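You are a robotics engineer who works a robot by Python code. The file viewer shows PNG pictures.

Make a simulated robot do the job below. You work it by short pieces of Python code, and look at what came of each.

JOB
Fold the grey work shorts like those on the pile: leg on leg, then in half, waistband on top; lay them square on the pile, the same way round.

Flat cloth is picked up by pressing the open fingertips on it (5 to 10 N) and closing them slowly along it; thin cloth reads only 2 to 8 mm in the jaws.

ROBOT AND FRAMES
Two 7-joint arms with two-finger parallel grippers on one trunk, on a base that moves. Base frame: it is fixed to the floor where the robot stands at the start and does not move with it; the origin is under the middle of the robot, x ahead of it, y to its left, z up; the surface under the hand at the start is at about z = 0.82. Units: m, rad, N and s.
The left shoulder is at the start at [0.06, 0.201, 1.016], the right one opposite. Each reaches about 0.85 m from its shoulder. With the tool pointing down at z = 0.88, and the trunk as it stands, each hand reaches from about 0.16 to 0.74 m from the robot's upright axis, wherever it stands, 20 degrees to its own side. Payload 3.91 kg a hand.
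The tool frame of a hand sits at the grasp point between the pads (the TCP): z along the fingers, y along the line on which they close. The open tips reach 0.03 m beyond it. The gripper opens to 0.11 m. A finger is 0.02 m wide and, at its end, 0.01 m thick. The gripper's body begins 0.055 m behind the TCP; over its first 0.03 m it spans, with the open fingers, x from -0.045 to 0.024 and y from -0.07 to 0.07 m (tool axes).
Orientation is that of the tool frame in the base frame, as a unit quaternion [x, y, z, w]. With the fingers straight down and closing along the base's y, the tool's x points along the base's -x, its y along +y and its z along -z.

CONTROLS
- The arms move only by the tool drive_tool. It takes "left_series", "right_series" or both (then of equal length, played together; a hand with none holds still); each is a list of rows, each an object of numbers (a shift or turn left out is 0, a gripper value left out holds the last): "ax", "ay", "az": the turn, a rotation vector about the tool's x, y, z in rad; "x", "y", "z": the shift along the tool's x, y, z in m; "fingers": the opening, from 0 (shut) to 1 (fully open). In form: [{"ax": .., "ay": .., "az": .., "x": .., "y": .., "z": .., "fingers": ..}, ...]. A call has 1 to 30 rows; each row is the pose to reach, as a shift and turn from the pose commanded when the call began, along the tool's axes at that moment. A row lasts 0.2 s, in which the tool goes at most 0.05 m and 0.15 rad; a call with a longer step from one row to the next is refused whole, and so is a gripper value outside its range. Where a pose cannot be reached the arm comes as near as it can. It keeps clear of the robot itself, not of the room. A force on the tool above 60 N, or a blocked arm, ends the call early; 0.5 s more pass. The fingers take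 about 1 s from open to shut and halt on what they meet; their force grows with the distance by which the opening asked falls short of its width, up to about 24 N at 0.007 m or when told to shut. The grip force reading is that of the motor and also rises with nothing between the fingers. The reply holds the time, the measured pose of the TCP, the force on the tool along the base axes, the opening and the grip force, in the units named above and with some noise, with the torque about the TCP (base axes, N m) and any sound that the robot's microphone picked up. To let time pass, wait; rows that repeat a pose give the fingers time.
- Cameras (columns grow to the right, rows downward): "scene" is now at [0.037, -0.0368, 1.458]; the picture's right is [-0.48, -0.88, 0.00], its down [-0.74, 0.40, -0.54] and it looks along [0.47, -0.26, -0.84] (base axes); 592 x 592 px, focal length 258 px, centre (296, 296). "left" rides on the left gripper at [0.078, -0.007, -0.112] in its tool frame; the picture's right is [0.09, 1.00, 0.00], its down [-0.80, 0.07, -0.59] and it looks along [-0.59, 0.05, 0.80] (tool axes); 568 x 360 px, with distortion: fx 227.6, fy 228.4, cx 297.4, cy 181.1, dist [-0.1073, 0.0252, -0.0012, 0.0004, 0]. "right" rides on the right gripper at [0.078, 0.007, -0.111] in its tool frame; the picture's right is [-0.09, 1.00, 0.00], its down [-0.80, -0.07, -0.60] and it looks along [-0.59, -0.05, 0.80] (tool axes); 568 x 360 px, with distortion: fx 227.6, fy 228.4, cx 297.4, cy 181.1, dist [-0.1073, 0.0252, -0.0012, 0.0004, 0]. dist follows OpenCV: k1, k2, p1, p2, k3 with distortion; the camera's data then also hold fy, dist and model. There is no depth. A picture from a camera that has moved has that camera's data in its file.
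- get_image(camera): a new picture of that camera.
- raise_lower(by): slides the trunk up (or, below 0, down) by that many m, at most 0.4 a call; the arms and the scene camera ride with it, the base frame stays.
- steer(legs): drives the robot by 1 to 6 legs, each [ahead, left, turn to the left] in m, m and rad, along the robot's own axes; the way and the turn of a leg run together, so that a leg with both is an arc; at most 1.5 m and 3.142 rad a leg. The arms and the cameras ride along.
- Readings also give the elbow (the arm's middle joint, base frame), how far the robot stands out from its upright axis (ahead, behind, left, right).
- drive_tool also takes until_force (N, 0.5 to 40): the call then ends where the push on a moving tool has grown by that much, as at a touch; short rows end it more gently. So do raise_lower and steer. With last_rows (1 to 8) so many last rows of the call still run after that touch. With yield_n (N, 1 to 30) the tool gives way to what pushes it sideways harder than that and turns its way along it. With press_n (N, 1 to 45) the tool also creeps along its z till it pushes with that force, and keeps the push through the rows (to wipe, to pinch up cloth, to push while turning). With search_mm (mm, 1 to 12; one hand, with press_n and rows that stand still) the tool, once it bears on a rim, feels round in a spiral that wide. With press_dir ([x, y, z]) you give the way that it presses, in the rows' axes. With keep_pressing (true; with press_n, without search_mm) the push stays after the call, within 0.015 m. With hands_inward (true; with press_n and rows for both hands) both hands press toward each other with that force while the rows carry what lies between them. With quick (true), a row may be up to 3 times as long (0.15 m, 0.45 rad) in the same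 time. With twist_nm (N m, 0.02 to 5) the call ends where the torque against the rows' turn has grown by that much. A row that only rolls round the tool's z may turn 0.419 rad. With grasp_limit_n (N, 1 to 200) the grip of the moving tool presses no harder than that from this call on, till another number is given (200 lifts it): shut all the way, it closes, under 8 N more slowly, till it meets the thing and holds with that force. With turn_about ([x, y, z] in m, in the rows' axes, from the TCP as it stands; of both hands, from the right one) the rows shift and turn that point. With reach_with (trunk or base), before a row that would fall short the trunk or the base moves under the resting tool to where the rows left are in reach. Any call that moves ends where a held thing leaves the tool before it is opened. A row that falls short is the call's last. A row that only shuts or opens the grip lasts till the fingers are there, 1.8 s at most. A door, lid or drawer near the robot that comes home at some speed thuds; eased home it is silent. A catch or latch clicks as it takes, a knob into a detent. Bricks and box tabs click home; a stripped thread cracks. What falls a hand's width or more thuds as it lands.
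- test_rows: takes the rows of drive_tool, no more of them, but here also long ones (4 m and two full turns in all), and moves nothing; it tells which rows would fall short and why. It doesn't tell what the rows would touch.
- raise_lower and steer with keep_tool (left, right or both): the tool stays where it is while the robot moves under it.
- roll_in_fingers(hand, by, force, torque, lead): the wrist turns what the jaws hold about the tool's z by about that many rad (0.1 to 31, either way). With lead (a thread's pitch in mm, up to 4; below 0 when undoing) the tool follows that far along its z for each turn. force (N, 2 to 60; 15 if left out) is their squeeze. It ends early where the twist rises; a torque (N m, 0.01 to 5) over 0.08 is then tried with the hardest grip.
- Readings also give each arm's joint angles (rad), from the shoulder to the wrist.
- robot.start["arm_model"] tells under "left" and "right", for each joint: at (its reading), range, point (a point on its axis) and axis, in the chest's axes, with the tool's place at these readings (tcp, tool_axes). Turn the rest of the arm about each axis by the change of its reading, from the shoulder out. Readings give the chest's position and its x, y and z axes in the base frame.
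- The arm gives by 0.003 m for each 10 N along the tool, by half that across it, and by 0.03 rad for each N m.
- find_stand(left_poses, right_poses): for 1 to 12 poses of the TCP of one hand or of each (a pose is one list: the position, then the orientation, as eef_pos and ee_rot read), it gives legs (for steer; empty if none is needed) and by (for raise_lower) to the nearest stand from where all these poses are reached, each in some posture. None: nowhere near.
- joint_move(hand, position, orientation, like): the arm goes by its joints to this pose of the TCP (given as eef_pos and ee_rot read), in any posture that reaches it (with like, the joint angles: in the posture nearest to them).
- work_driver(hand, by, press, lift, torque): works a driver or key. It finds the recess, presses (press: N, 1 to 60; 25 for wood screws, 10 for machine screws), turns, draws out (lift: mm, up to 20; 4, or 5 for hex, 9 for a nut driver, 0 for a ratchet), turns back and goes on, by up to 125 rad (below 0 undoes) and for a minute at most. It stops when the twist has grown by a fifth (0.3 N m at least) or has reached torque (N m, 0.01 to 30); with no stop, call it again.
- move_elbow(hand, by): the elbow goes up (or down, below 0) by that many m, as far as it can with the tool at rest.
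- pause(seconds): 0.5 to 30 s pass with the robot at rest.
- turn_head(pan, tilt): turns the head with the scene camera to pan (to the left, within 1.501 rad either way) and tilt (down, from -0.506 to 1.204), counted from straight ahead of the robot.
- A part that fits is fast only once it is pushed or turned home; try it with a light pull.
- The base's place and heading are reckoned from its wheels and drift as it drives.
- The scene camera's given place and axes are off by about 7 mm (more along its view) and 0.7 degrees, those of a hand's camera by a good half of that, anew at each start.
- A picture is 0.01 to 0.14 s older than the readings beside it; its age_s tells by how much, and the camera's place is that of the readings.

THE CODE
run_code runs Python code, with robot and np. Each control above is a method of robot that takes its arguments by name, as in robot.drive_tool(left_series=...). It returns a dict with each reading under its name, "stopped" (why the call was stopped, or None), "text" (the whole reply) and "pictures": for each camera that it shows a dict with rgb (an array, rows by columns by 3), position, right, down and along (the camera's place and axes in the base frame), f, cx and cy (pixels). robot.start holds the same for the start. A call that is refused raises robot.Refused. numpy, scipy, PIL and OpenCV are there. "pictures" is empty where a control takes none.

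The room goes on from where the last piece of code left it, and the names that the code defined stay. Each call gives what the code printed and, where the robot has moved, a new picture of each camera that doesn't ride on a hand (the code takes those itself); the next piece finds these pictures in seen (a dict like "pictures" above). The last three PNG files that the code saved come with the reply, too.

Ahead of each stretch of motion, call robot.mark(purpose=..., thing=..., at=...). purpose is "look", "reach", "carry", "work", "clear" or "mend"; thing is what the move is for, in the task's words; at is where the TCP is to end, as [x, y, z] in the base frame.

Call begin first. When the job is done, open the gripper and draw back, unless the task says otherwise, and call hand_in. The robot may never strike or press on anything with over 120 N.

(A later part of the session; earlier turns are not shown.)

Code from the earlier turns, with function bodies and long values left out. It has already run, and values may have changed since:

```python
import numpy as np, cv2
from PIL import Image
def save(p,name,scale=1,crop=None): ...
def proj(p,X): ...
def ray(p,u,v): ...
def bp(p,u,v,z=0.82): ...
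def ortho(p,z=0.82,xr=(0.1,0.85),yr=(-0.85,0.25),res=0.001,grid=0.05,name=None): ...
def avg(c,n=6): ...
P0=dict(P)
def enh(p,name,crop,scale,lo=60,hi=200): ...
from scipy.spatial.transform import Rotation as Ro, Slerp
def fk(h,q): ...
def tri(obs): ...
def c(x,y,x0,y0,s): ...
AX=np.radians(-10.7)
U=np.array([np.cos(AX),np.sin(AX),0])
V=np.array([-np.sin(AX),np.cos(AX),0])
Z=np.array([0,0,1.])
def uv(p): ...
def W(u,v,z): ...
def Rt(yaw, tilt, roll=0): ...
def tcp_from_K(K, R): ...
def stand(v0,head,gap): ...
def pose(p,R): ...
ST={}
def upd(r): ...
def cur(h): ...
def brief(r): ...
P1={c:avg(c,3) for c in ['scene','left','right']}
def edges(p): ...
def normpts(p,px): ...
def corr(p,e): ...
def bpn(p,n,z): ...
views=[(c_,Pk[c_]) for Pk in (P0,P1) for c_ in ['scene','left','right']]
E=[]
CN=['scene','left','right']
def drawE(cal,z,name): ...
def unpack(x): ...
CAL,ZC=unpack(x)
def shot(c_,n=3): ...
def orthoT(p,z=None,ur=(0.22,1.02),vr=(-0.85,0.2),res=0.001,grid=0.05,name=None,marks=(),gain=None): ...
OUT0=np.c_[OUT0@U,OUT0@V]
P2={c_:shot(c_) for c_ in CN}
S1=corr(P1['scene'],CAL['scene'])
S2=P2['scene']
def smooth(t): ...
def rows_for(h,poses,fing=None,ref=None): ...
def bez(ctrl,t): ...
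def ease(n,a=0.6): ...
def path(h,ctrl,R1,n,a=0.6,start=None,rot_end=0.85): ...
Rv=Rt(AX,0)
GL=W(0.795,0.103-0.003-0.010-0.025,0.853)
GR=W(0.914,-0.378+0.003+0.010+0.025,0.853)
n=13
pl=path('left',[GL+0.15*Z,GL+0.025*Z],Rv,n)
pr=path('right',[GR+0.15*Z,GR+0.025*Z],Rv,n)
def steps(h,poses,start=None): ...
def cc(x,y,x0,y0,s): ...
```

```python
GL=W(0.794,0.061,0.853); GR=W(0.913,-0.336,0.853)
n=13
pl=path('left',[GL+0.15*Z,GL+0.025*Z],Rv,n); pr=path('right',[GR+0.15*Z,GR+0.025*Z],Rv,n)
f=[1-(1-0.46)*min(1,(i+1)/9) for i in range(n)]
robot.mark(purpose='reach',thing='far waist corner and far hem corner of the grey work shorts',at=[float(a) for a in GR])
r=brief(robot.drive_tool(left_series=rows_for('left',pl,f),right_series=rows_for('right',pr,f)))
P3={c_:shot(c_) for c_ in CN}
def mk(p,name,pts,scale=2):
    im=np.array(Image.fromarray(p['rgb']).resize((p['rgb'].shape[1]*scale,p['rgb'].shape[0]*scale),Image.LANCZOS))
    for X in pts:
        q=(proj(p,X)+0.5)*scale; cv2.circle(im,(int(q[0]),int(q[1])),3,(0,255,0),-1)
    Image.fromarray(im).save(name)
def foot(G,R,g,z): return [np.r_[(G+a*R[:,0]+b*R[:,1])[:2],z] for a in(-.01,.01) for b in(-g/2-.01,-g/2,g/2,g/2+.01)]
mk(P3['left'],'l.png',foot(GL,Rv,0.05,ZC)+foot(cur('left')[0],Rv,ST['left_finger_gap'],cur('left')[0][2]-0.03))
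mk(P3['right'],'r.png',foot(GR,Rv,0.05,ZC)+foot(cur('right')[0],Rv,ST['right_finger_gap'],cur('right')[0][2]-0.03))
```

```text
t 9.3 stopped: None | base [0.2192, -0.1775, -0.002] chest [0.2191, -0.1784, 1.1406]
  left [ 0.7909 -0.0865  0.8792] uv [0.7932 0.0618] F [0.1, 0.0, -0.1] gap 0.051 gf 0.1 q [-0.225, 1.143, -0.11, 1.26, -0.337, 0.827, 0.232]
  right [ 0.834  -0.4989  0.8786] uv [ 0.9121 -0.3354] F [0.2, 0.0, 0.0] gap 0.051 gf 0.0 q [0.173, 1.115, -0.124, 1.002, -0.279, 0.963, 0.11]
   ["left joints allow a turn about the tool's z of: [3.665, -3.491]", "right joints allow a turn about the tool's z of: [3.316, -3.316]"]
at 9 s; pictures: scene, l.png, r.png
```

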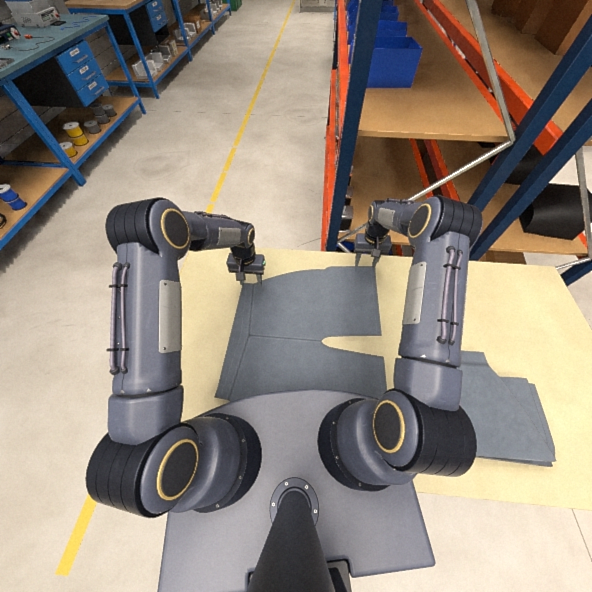

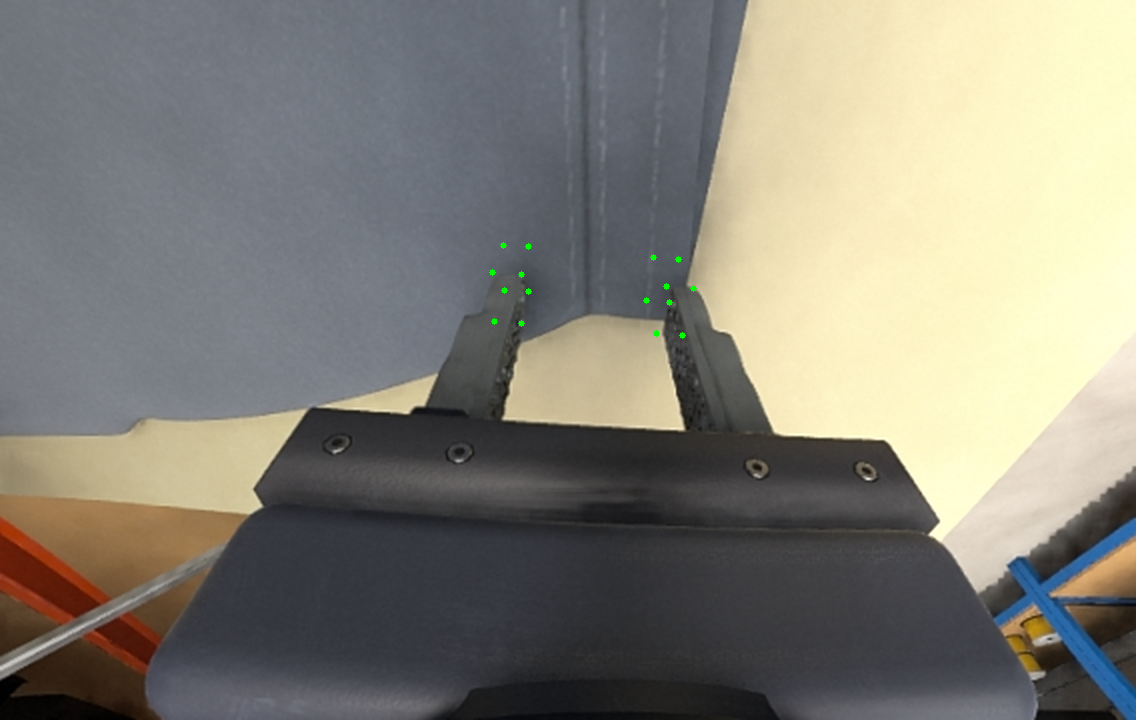

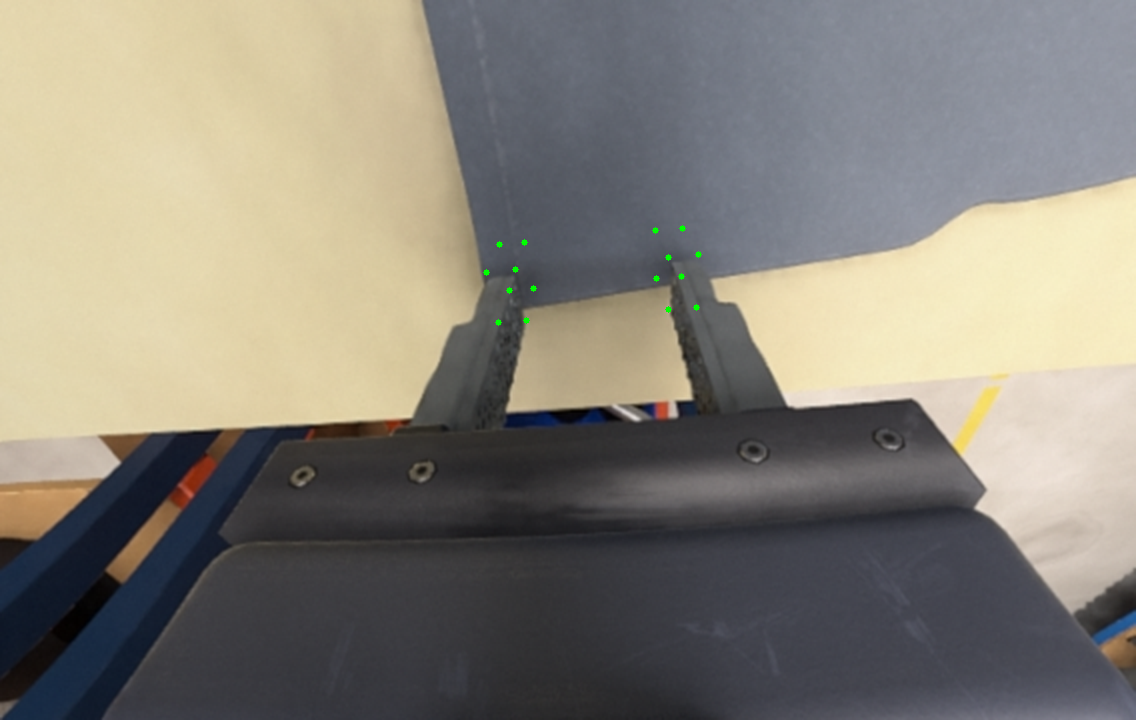

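```python
robot.mark(purpose='reach',thing='far waist corner and far hem corner of the grey work shorts',at=[float(a) for a in GR])
zs=[0.008,0.014,0.017,0.017,0.017,0.017,0.017,0.017]
r=brief(robot.drive_tool(left_series=[dict(z=z) for z in zs],right_series=[dict(z=z) for z in zs],press_n=7))
Q={c_:shot(c_,1) for c_ in ['left','right']}
save(Q['left'],'l.png',2); save(Q['right'],'r.png',2)
```

```text
t 11.1 stopped: None | base [0.2191, -0.1775, -0.002] chest [0.2177, -0.1781, 1.1407]
  left [ 0.7909 -0.0869  0.8532] uv [0.7933 0.0615] F [-1.9, 0.5, 7.4] gap 0.051 gf 0.0 q [-0.213, 1.204, -0.117, 1.232, -0.34, 0.792, 0.236]
  right [ 0.8344 -0.4992  0.8524] uv [ 0.9126 -0.3356] F [-1.4, -0.3, 8.0] gap 0.051 gf 0.1 q [0.187, 1.175, -0.127, 0.969, -0.279, 0.934, 0.11]
   ["left joints allow a turn about the tool's z of: [3.665, -3.491]", "right joints allow a turn about the tool's z of: [3.316, -3.316]"]
at 11 s; pictures: scene, l.png, r.png
```

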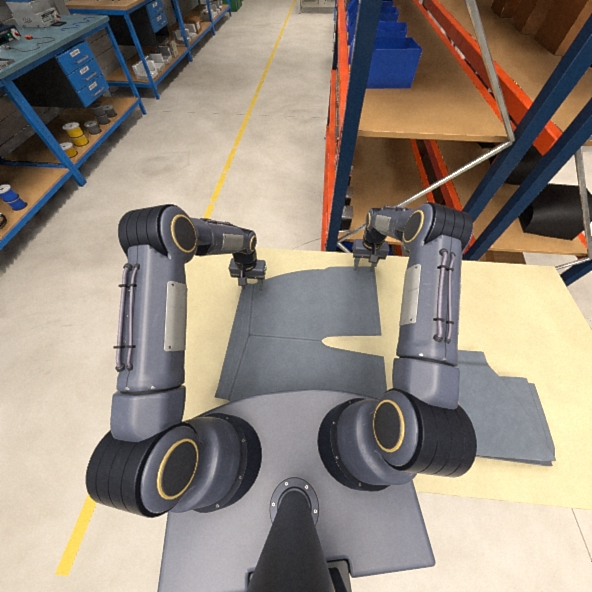

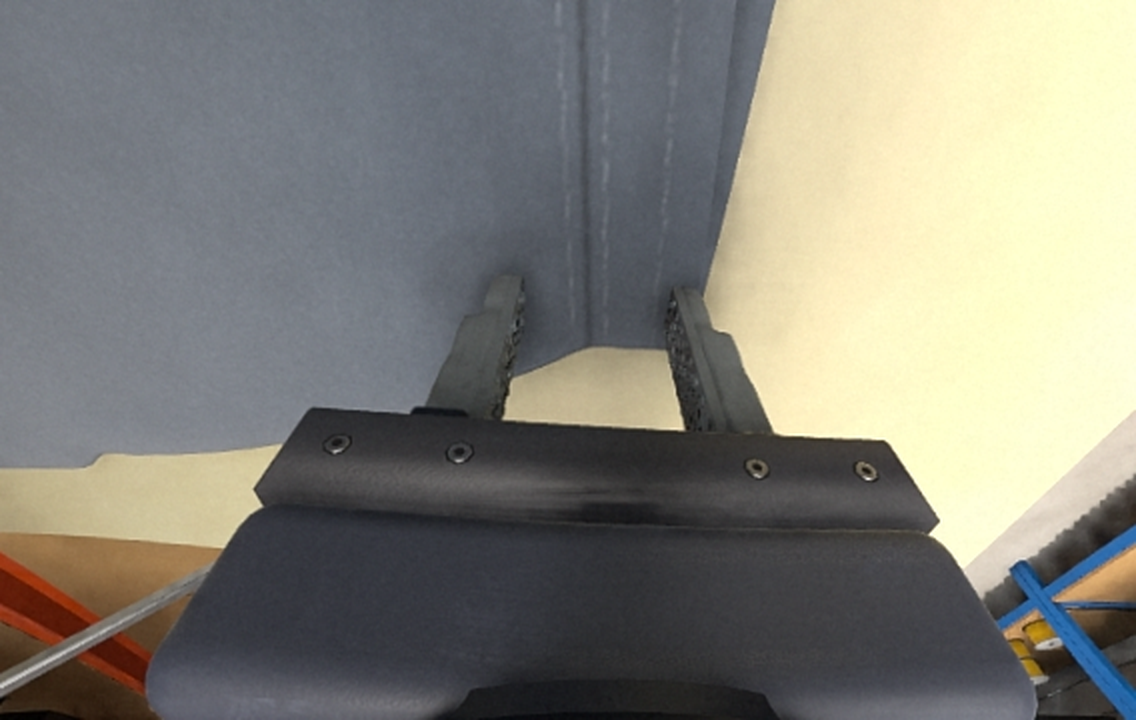

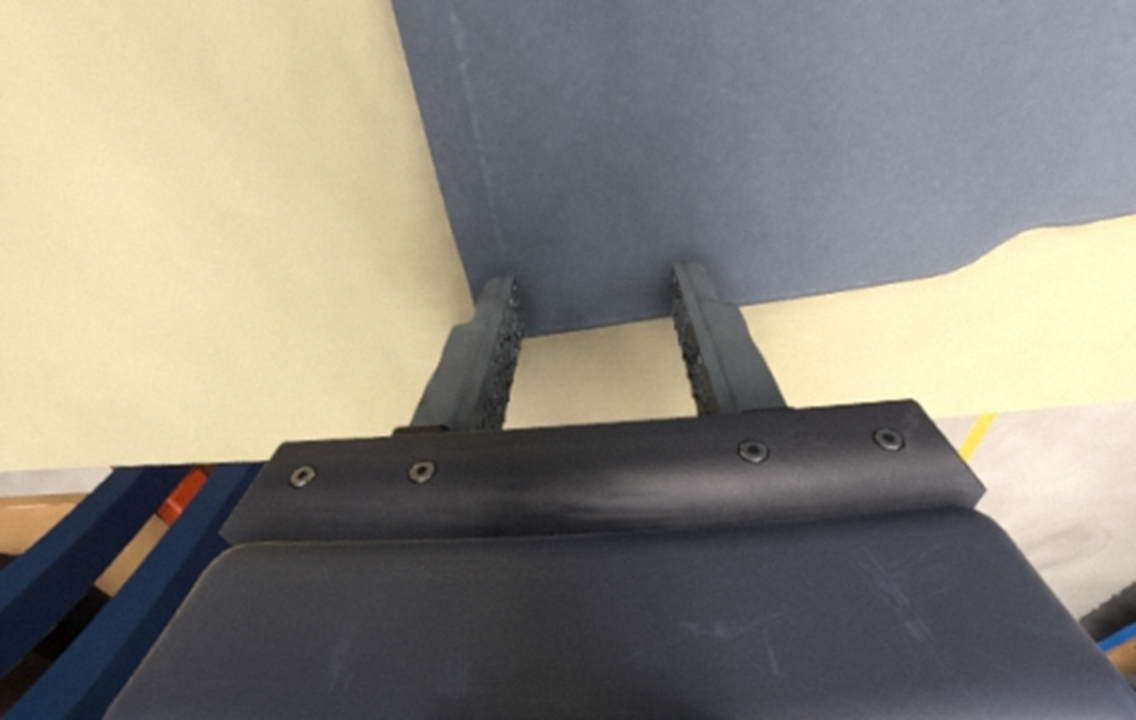

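```python
robot.mark(purpose='work',thing='pinch the far corners of the grey work shorts',at=[float(a) for a in GR+0.023*V])
n=9; fr=[(i+1)/n for i in range(n)]+[1,1]
r=brief(robot.drive_tool(left_series=[dict(y=-0.023*a,fingers=0.46*(1-a)) for a in fr],right_series=[dict(y=0.023*a,fingers=0.46*(1-a)) for a in fr],press_n=7))
Q={c_:shot(c_,1) for c_ in ['left','right']}
save(Q['left'],'l.png',2); save(Q['right'],'r.png',2)
```

```text
t 13.7 stopped: None | base [0.2192, -0.1775, -0.002] chest [0.2181, -0.1782, 1.1407]
  left [ 0.7879 -0.1085  0.8535] uv [0.7943 0.0397] F [0.6, 0.6, 5.2] gap 0.0109 gf 22.8 q [-0.25, 1.218, -0.115, 1.227, -0.333, 0.794, 0.269]
  right [ 0.8389 -0.477   0.8524] uv [ 0.9129 -0.313 ] F [-1.5, -1.5, 8.7] gap 0.0044 gf 24.7 q [0.148, 1.187, -0.133, 0.972, -0.278, 0.93, 0.15]
   ["left joints allow a turn about the tool's z of: [3.665, -3.491]", "right joints allow a turn about the tool's z of: [3.316, -3.491]"]
at 14 s; pictures: scene, l.png, r.png
```

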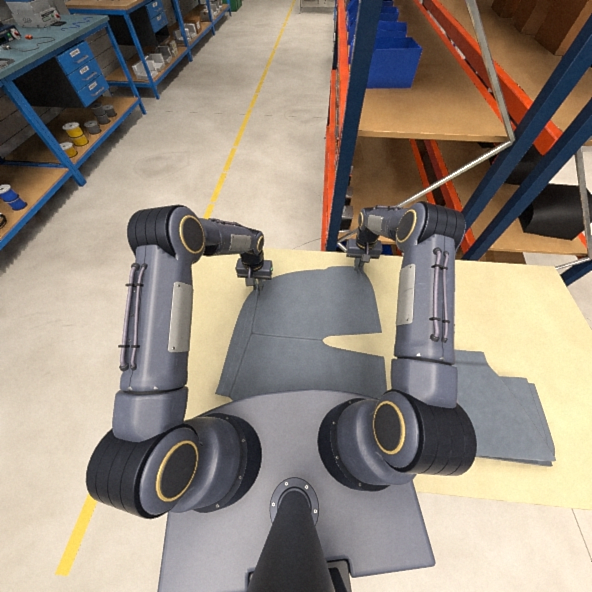

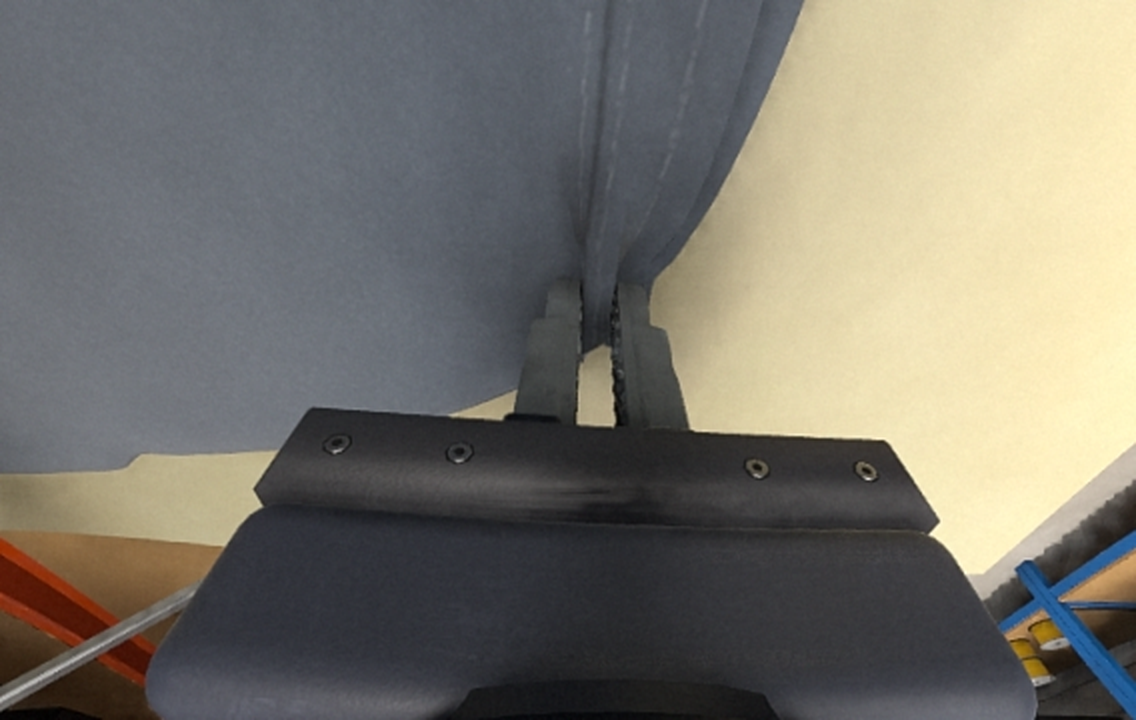

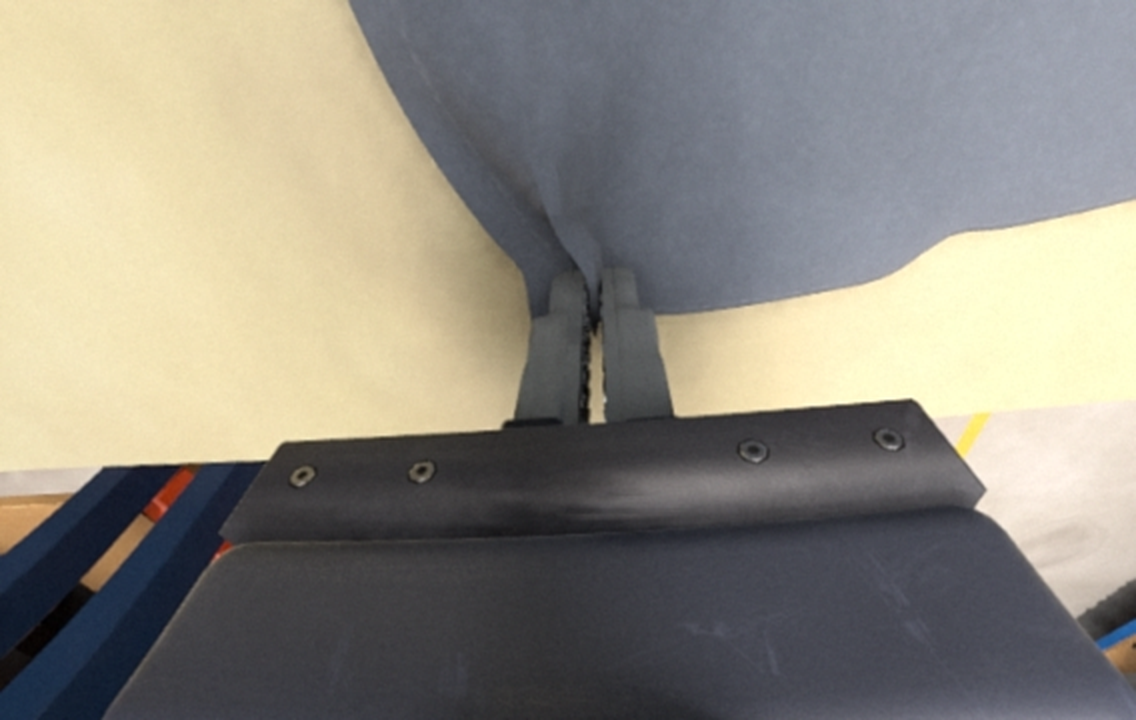

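```python
ZT=0.823; UA=0.612
def tcp_from_tip(T,R): return T-0.03*R[:,2]
def tip(h): p,R=cur(h); return p+0.03*R[:,2]
def arc(r0,a0,r1,a1,v0,v1,t0,t1,n,a=0.6,yaw=AX):
    out=[]
    for e in ease(n,a):
        r_=r0+(r1-r0)*e; an=a0+(a1-a0)*e; R=Rt(yaw,t0+(t1-t0)*e)
        out.append((tcp_from_tip(W(UA+r_*np.cos(an),v0+(v1-v0)*e,ZT+r_*np.sin(an)),R),R))
    return out
n=12
pl=arc(0.182,0,np.hypot(.12,.115),np.arctan2(.115,.12),0.040,0.040,0,np.radians(28),n)
pr=arc(0.301,0,np.hypot(.12,.235),np.arctan2(.235,.12),-0.313,-0.313,0,np.radians(28),n)
print(steps('left',pl),steps('right',pr),[round(float(np.linalg.norm(a[0]-b[0])),3) for a,b in zip(pl,pr)],np.linalg.norm(cur('left')[0]-cur('right')[0]))
t=robot.test_rows(left_series=rows_for('left',pl),right_series=rows_for('right',pr))['text']; print(t)
if t.startswith('every'):
    robot.mark(purpose='work',thing='fold the far leg of the grey work shorts onto the near leg',at=[float(a) for a in pr[-1][0]])
    r=brief(robot.drive_tool(left_series=rows_for('left',pl),right_series=rows_for('right',pr)))
    Q={c_:shot(c_,1) for c_ in CN}
    save(Q['left'],'l.png',2); save(Q['right'],'r.png',2); save(Q['scene'],'s.png',4,(170,170,450,430))
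```

```text
(0.015, 0.053) (0.034, 0.053) [0.372, 0.372, 0.372, 0.371, 0.371, 0.371, 0.371, 0.372, 0.372, 0.372, 0.373, 0.373] 0.37201405887412375
every row is in reach
t 16.5 stopped: None | base [0.2192, -0.1775, -0.002] chest [0.2175, -0.1785, 1.1406]
  left [ 0.7125 -0.0948  0.9622] uv [0.7177 0.0391] F [-1.2, -0.1, -0.2] gap 0.0105 gf 21.8 q [-0.675, 0.799, -0.513, 1.988, -0.461, 0.044, 0.555]
  right [ 0.6476 -0.4406  1.0811] uv [ 0.7181 -0.3127] F [0.3, 0.6, -0.8] gap 0.0044 gf 24.0 q [-0.433, 0.138, -0.459, 2.166, -0.799, 0.466, 0.75]
   ["left joints allow a turn about the tool's z of: [4.363, -4.189]", "right joints allow a turn about the tool's z of: [4.014, -3.84]"]
at 17 s; pictures: scene, l.png, r.png, s.png
```

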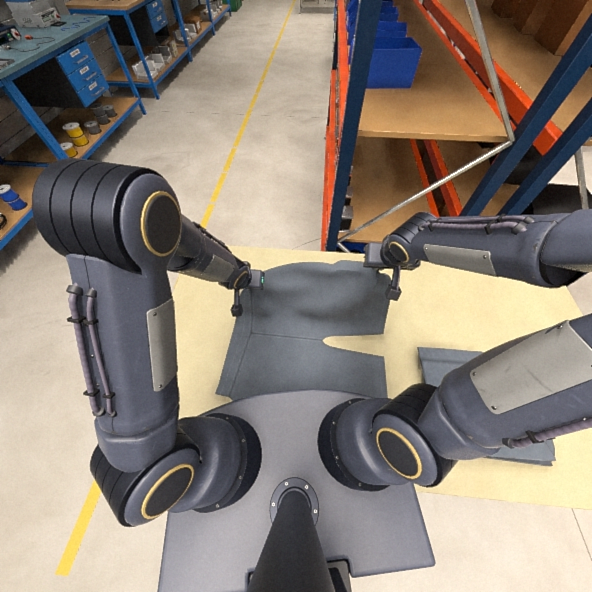

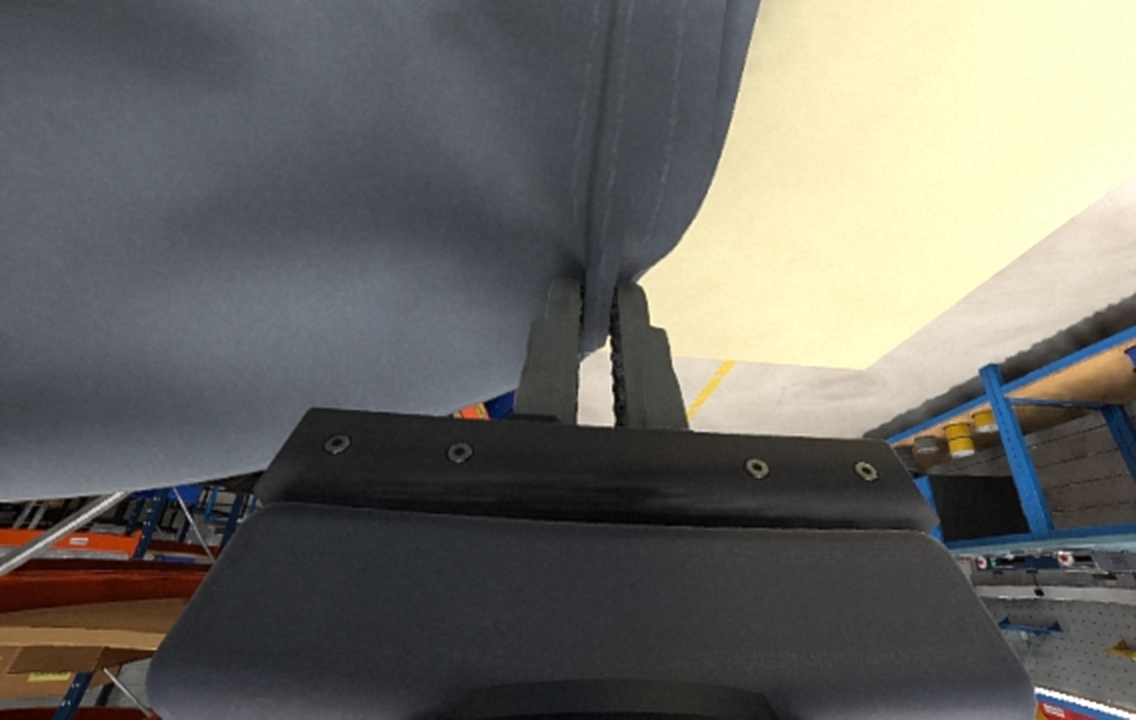

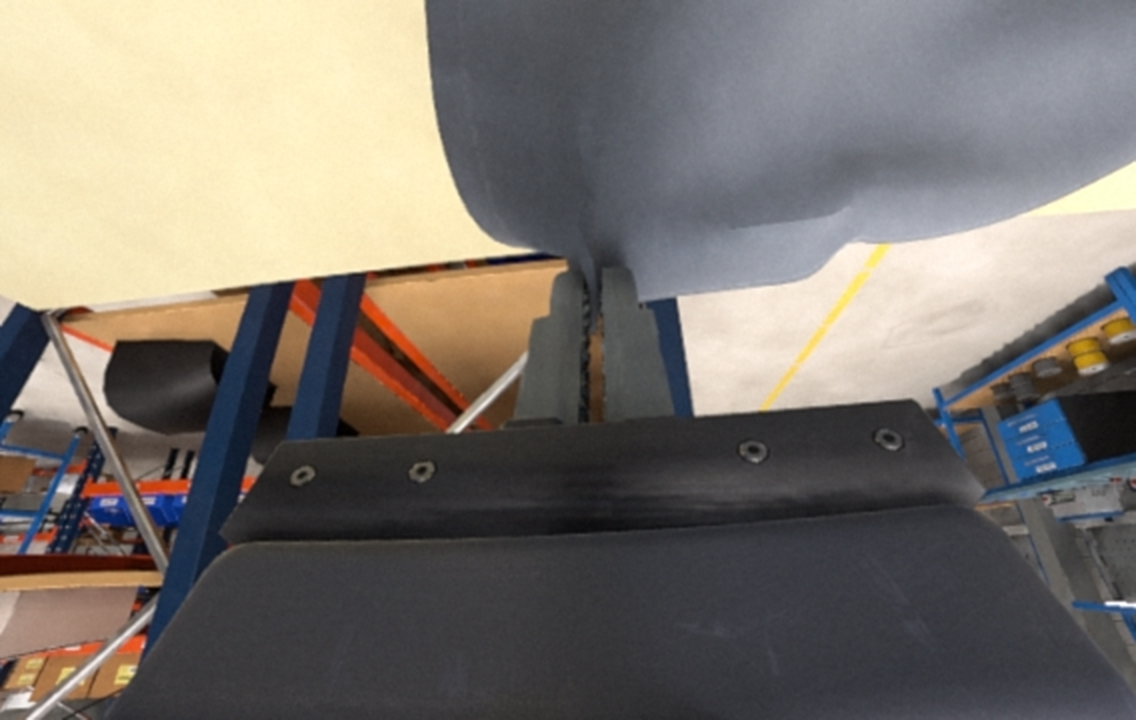

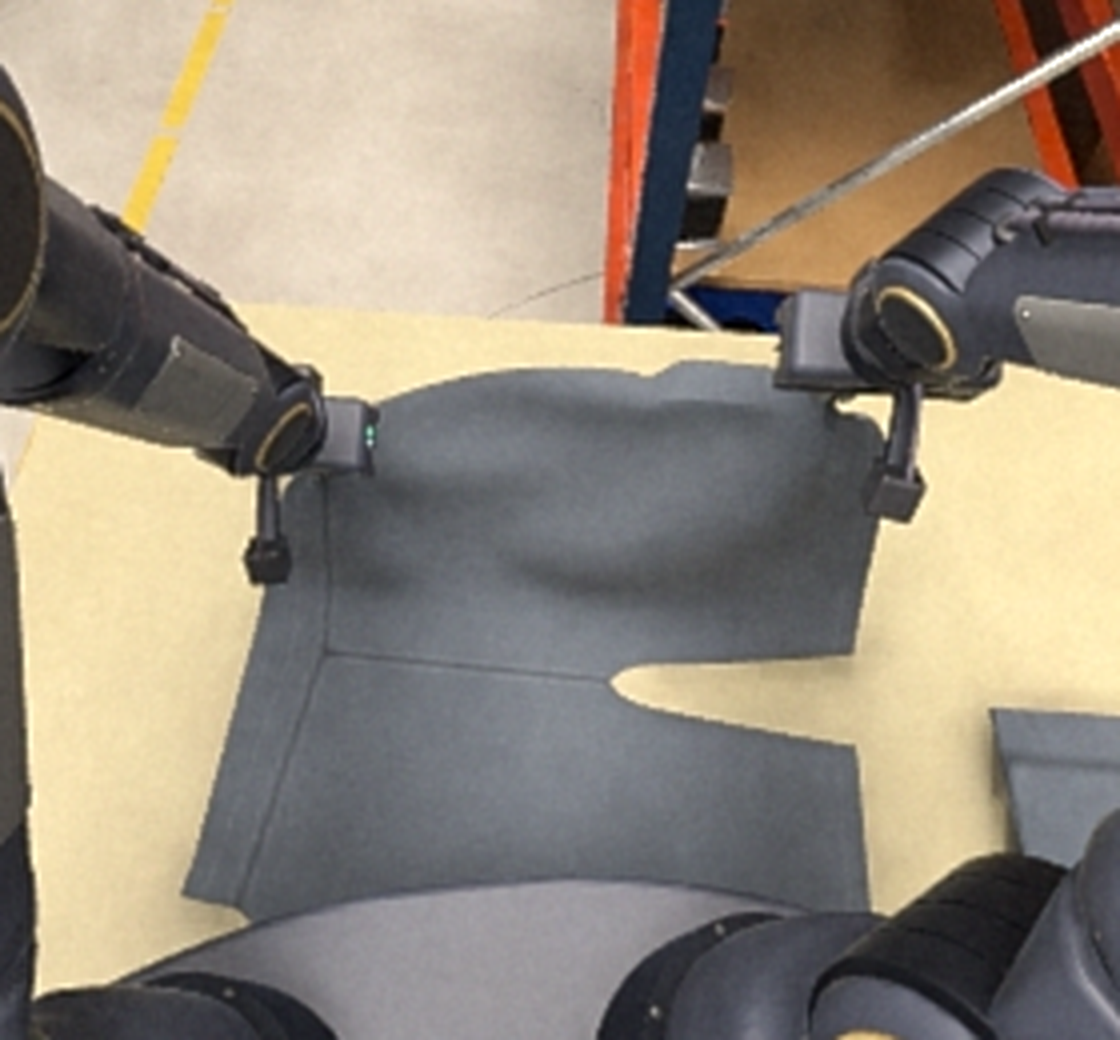

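```python
S=shot('scene'); orthoT(S,name='o_scene.png',marks=OUT0[::25])
```

```text
at 17 s; pictures: o_scene.png
```

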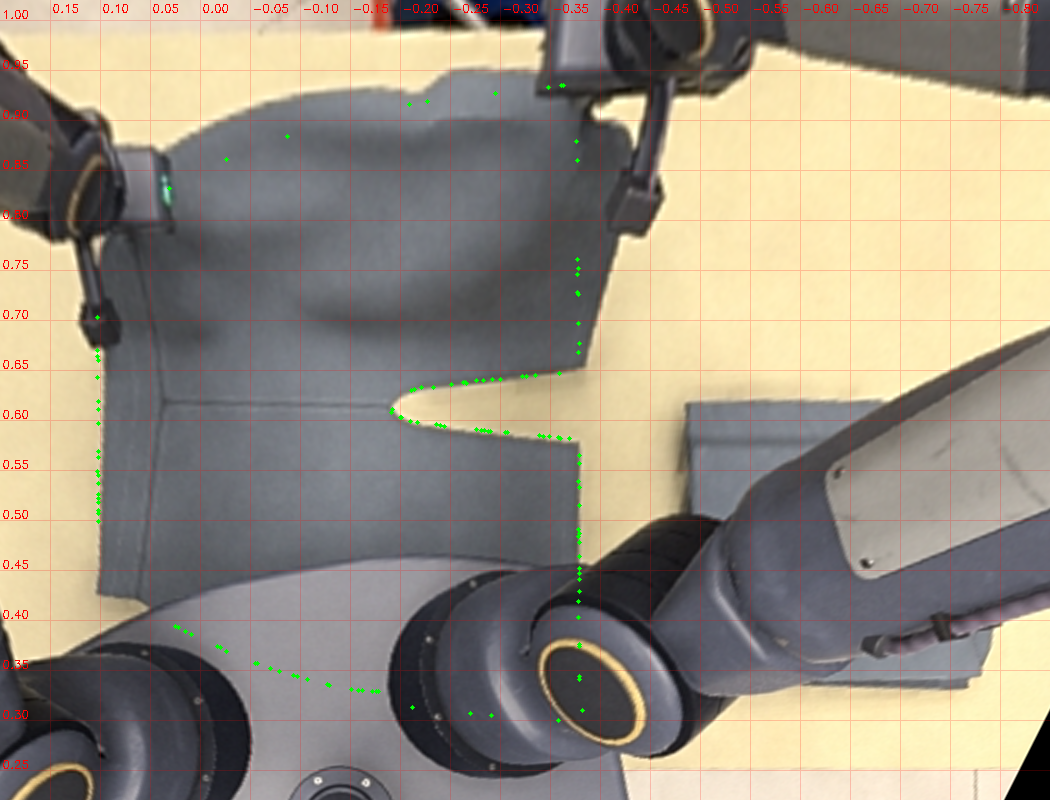

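```python
def leg(du,dv,turn=0.0):
    hd=ST['robot x, y, heading'][2]; d=Ro.from_euler('z',-hd).as_matrix()@(du*U+dv*V); return [round(float(d[0]),4),round(float(d[1]),4),float(turn)]
robot.mark(purpose='work',thing='fold the far leg of the grey work shorts onto the near leg',at=[float(a) for a in cur('right')[0]-0.225*U])
r=brief(robot.steer(legs=[leg(-0.225,0)]))
Q={c_:shot(c_,1) for c_ in CN}
save(Q['left'],'l.png',2); save(Q['right'],'r.png',2); orthoT(Q['scene'],name='o_scene.png',marks=OUT0[::25])
```

```text
t 19.3 stopped: None | base [-0.0003, -0.1373, -0.005] chest [-0.0004, -0.1392, 1.1406]
  left [ 0.4945 -0.0559  0.9616] uv [0.4963 0.0369] F [-1.1, 0.1, -0.2] gap 0.0105 gf 21.9 q [-0.675, 0.799, -0.515, 1.99, -0.461, 0.04, 0.555]
  right [ 0.4293 -0.4021  1.0818] uv [ 0.4965 -0.3154] F [0.3, 0.5, -0.5] gap 0.0044 gf 24.3 q [-0.433, 0.136, -0.457, 2.164, -0.798, 0.468, 0.747]
at 20 s; pictures: scene, l.png, r.png, o_scene.png
```

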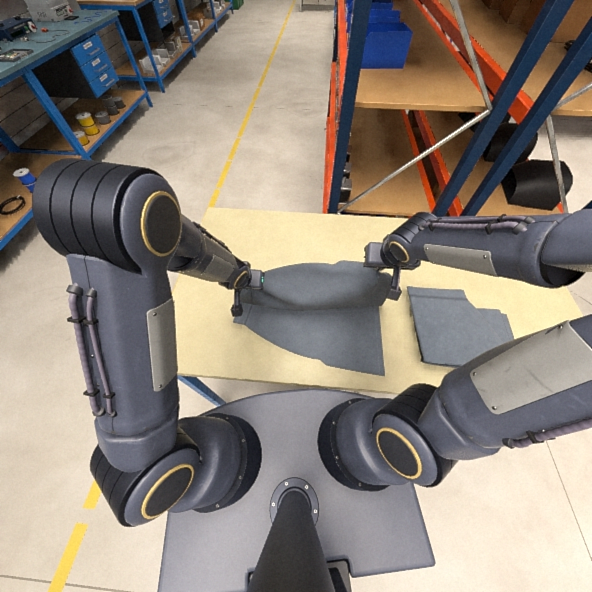

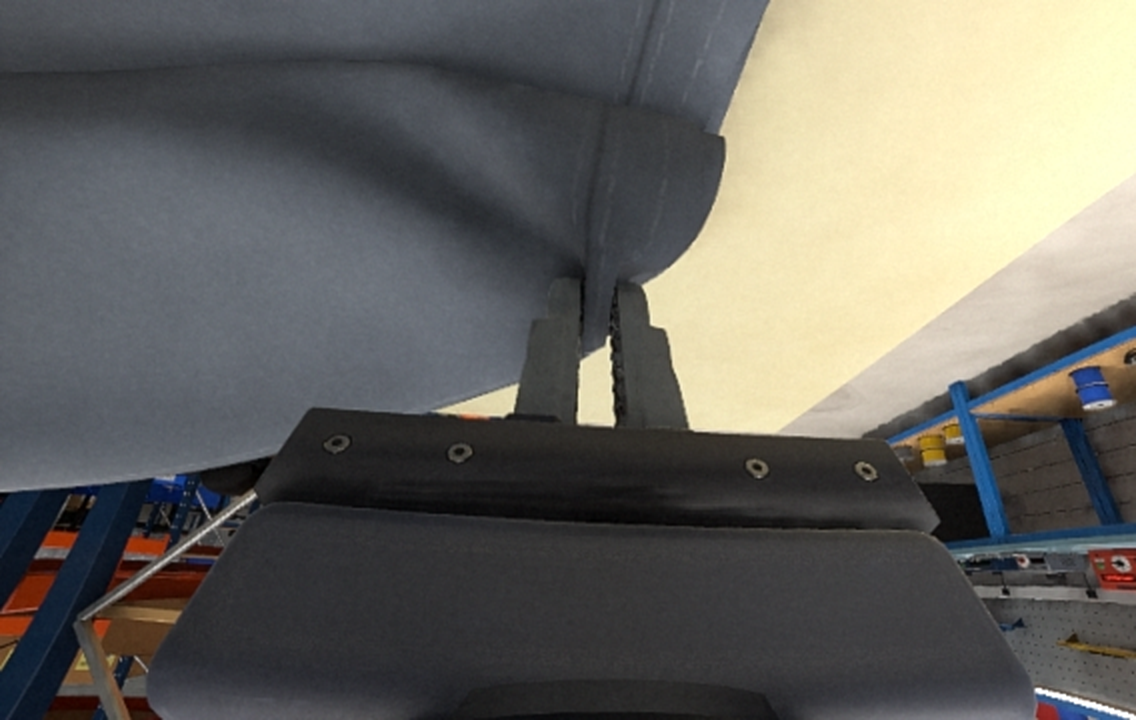

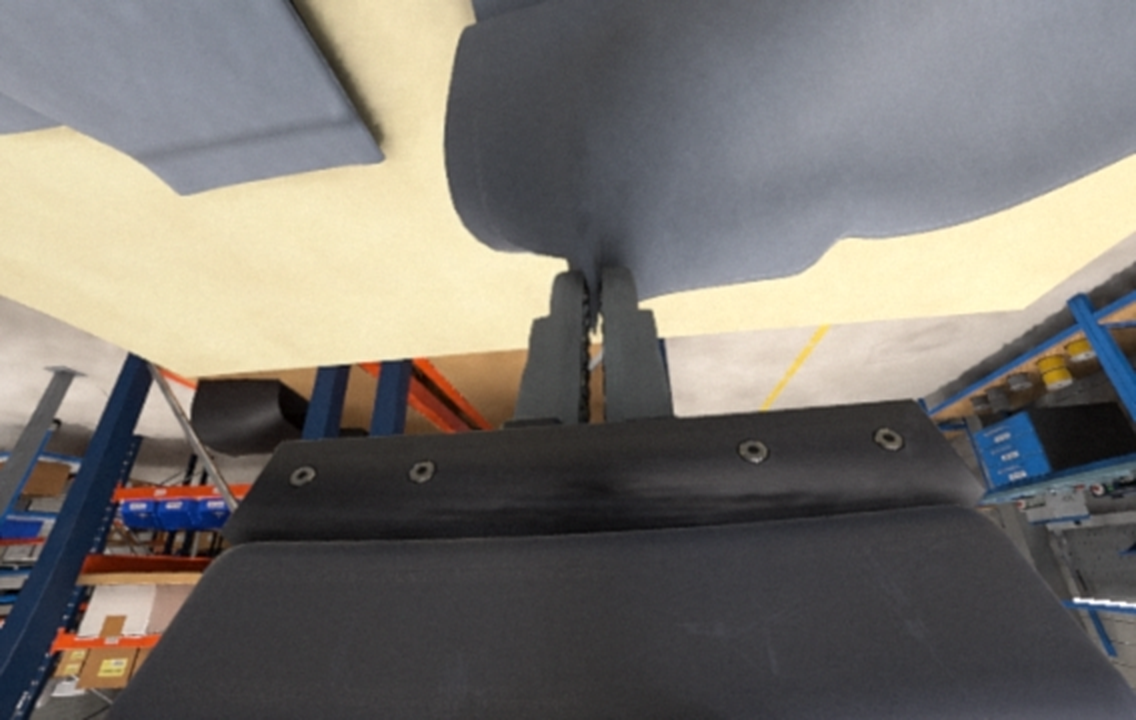

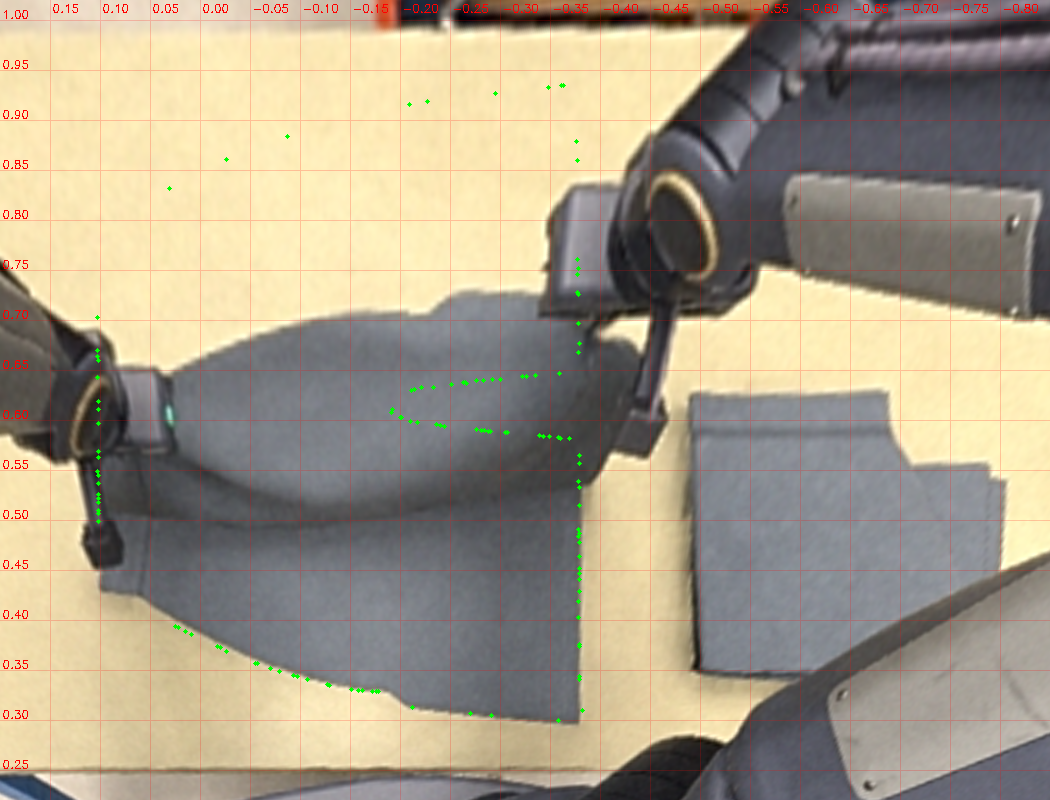

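```python
robot.mark(purpose='work',thing='fold the far leg of the grey work shorts onto the near leg',at=[float(a) for a in cur('right')[0]])
r=brief(robot.steer(legs=[leg(-0.2,0.02,-0.18)],keep_tool='both'))
Q={c_:shot(c_,2) for c_ in CN}
save(Q['left'],'l.png',2); save(Q['right'],'r.png',2); orthoT(Q['scene'],name='o_scene.png',marks=OUT0[::25])
```

```text
t 25.1 stopped: None | base [-0.1841, -0.0639, -0.186] chest [-0.1826, -0.0673, 1.1406]
  left [ 0.4978 -0.0582  0.961 ] uv [0.5    0.0352] F [-1.3, 0.2, -0.3] gap 0.0105 gf 22.3 q [-0.279, 1.002, -0.269, 1.307, -0.386, 0.431, 0.4]
  right [ 0.4325 -0.4037  1.0812] uv [ 0.4999 -0.3164] F [0.2, 0.2, -0.7] gap 0.0044 gf 23.9 q [-0.133, 0.738, -0.138, 1.262, -0.386, 0.689, 0.22]
at 25 s; pictures: scene, l.png, r.png, o_scene.png
```

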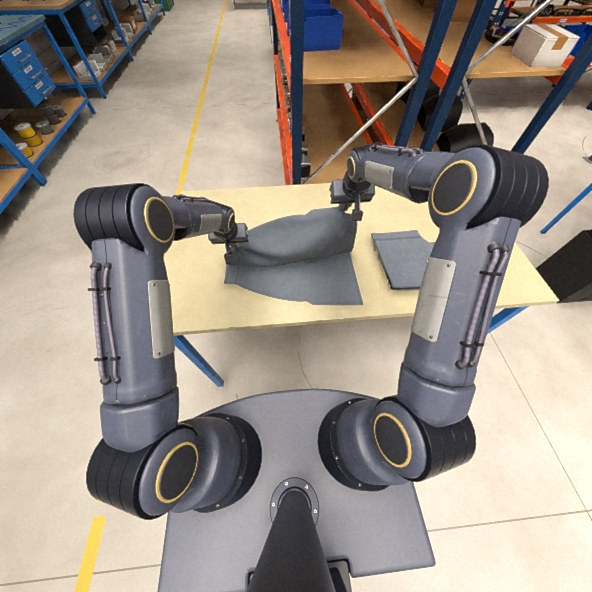

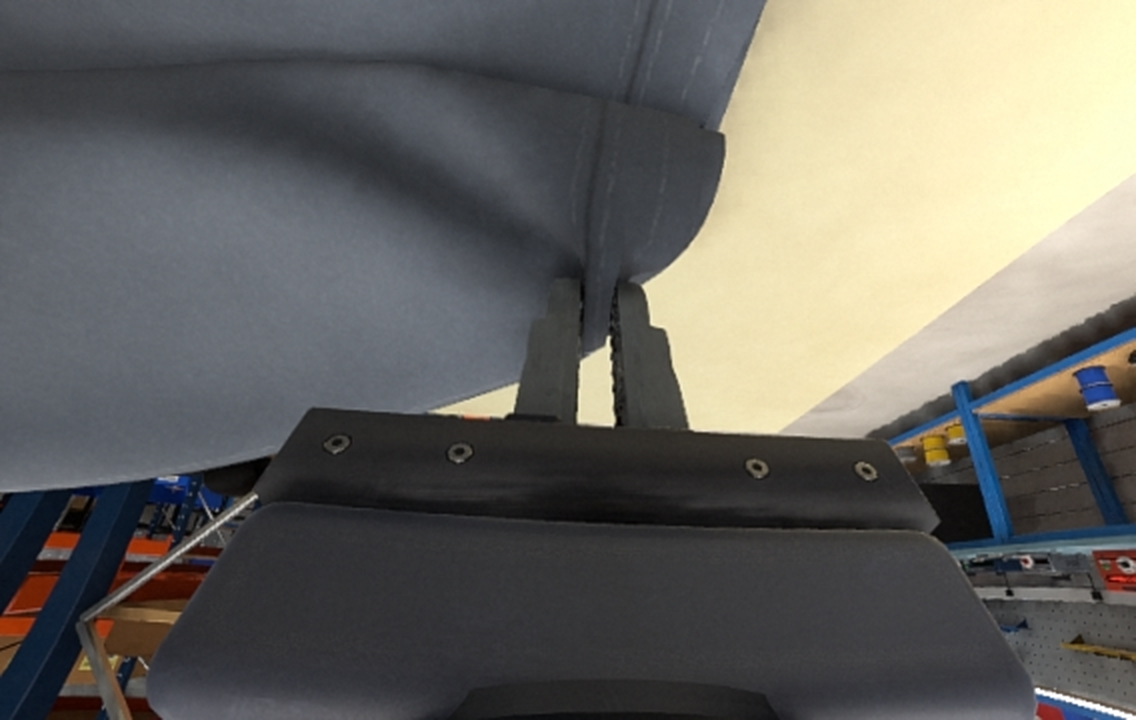

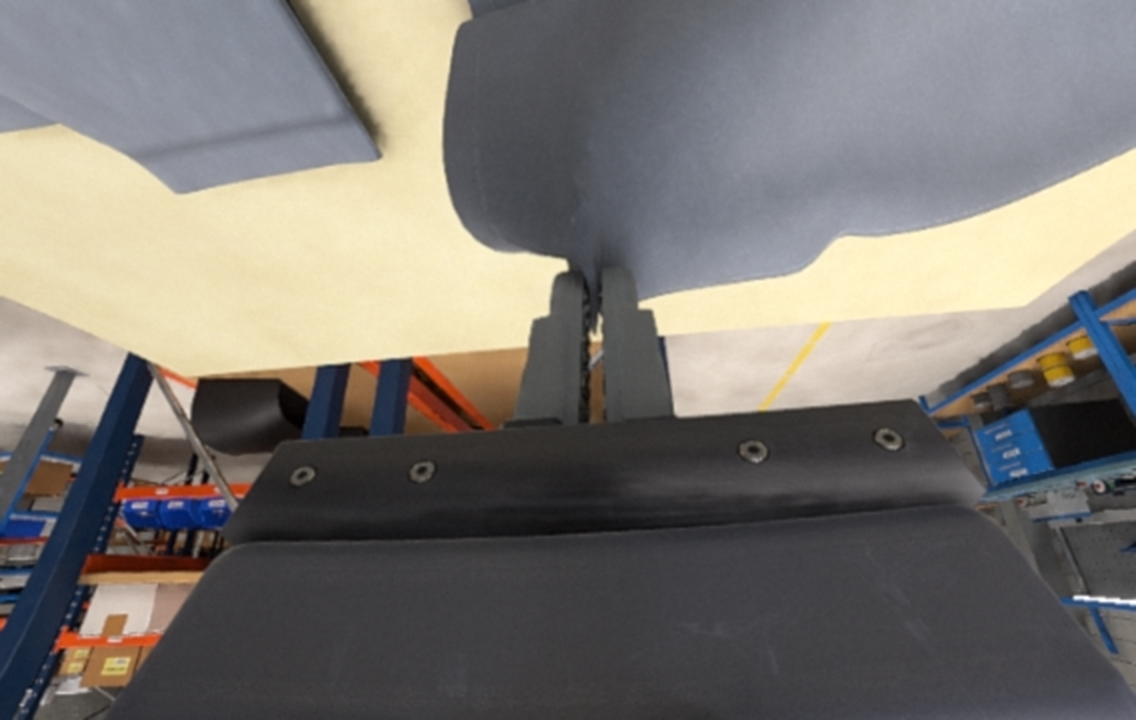

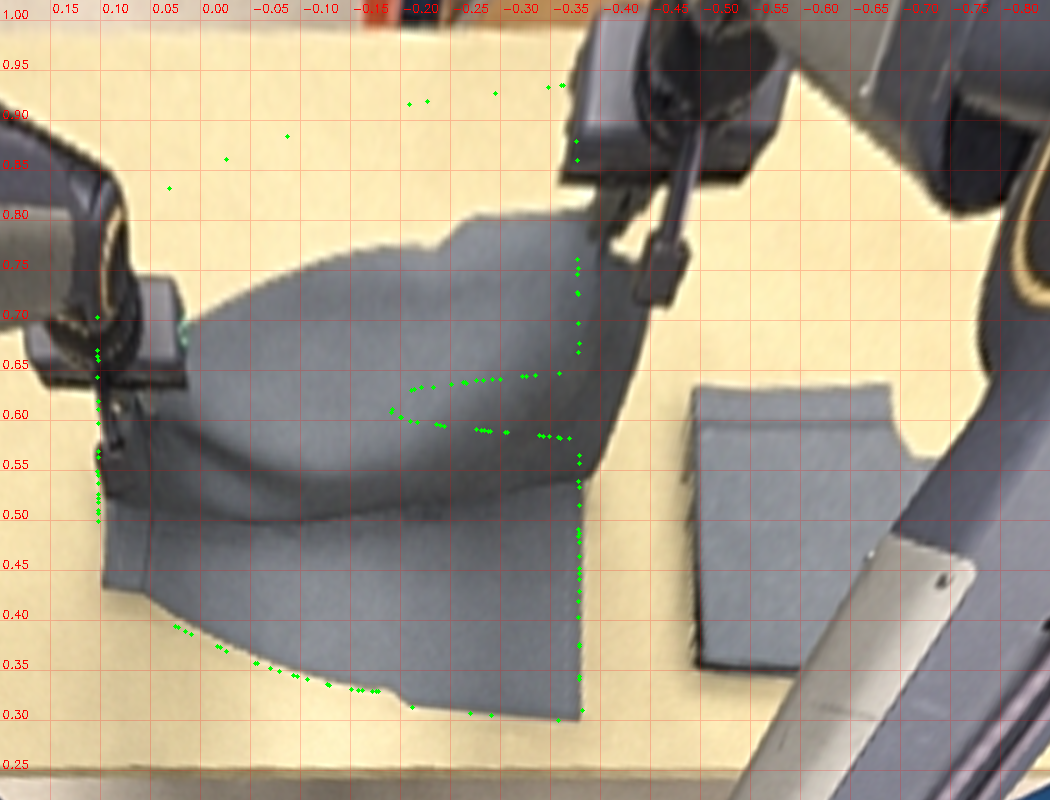

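```python
UA=0.614
def arc_to(h,u1,v1,h1,t0,t1,n,bulge=0.0,a=0.6):
    T=tip(h); u0,v0=uv(T); h0=T[2]-ZT
    r0=np.hypot(u0-UA,h0); a0=np.arctan2(h0,u0-UA); r1=np.hypot(u1-UA,h1); a1=np.arctan2(h1,u1-UA); out=[]
    for e in ease(n,a):
        r_=r0+(r1-r0)*e+bulge*np.sin(np.pi*e); an=a0+(a1-a0)*e; R=Rt(AX,np.radians(t0+(t1-t0)*min(1,e*1.1)))
        out.append((tcp_from_tip(W(UA+r_*np.cos(an),v0+(v1-v0)*e,ZT+r_*np.sin(an)),R),R))
    return out
n=14
pl=arc_to('left',0.474,0.036,0.05,28,63,n,0.003); pr=arc_to('right',0.346,-0.3145,0.055,28,75,n,0.008)
print(steps('left',pl),steps('right',pr),[round(float(np.linalg.norm(a[0]+.03*a[1][:,2]-b[0]-.03*b[1][:,2])),3) for a,b in zip(pl,pr)])
t=robot.test_rows(left_series=rows_for('left',pl),right_series=rows_for('right',pr))['text']; print(t)
if t.startswith('every'):
    robot.mark(purpose='work',thing='lay the far leg of the grey work shorts on the near leg',at=[float(a) for a in pr[-1][0]])
    r=brief(robot.drive_tool(left_series=rows_for('left',pl),right_series=rows_for('right',pr)))
    Q={c_:shot(c_,2) for c_ in CN}
    save(Q['left'],'l.png',2); save(Q['right'],'r.png',2); orthoT(Q['scene'],name='o_scene.png',marks=OUT0[::25])
```

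```text
(0.009, 0.062) (0.027, 0.083) [0.371, 0.371, 0.371, 0.371, 0.371, 0.371, 0.371, 0.371, 0.371, 0.372, 0.372, 0.372, 0.373, 0.373]
every row is in reach
t 28.9 stopped: None | base [-0.184, -0.064, -0.186] chest [-0.1831, -0.0671, 1.1406]
  left [ 0.4462 -0.048   0.8868] uv [0.4474 0.0357] F [-2.0, 0.5, 0.2] gap 0.0105 gf 21.6 q [-0.613, 1.396, -0.749, 1.775, 0.145, -0.806, 0.433]
  right [ 0.2528 -0.3677  0.8861] uv [ 0.3167 -0.3144] F [0.8, 1.0, 0.0] gap 0.0044 gf 24.7 q [-0.384, 1.471, -0.674, 2.176, 0.147, -1.606, 0.394]
   ["left joints allow a turn about the tool's z of: [0.0, -5.061]", "right joints allow a turn about the tool's z of: [5.061, 0.0]"]
at 29 s; pictures: scene, l.png, r.png, o_scene.png
```

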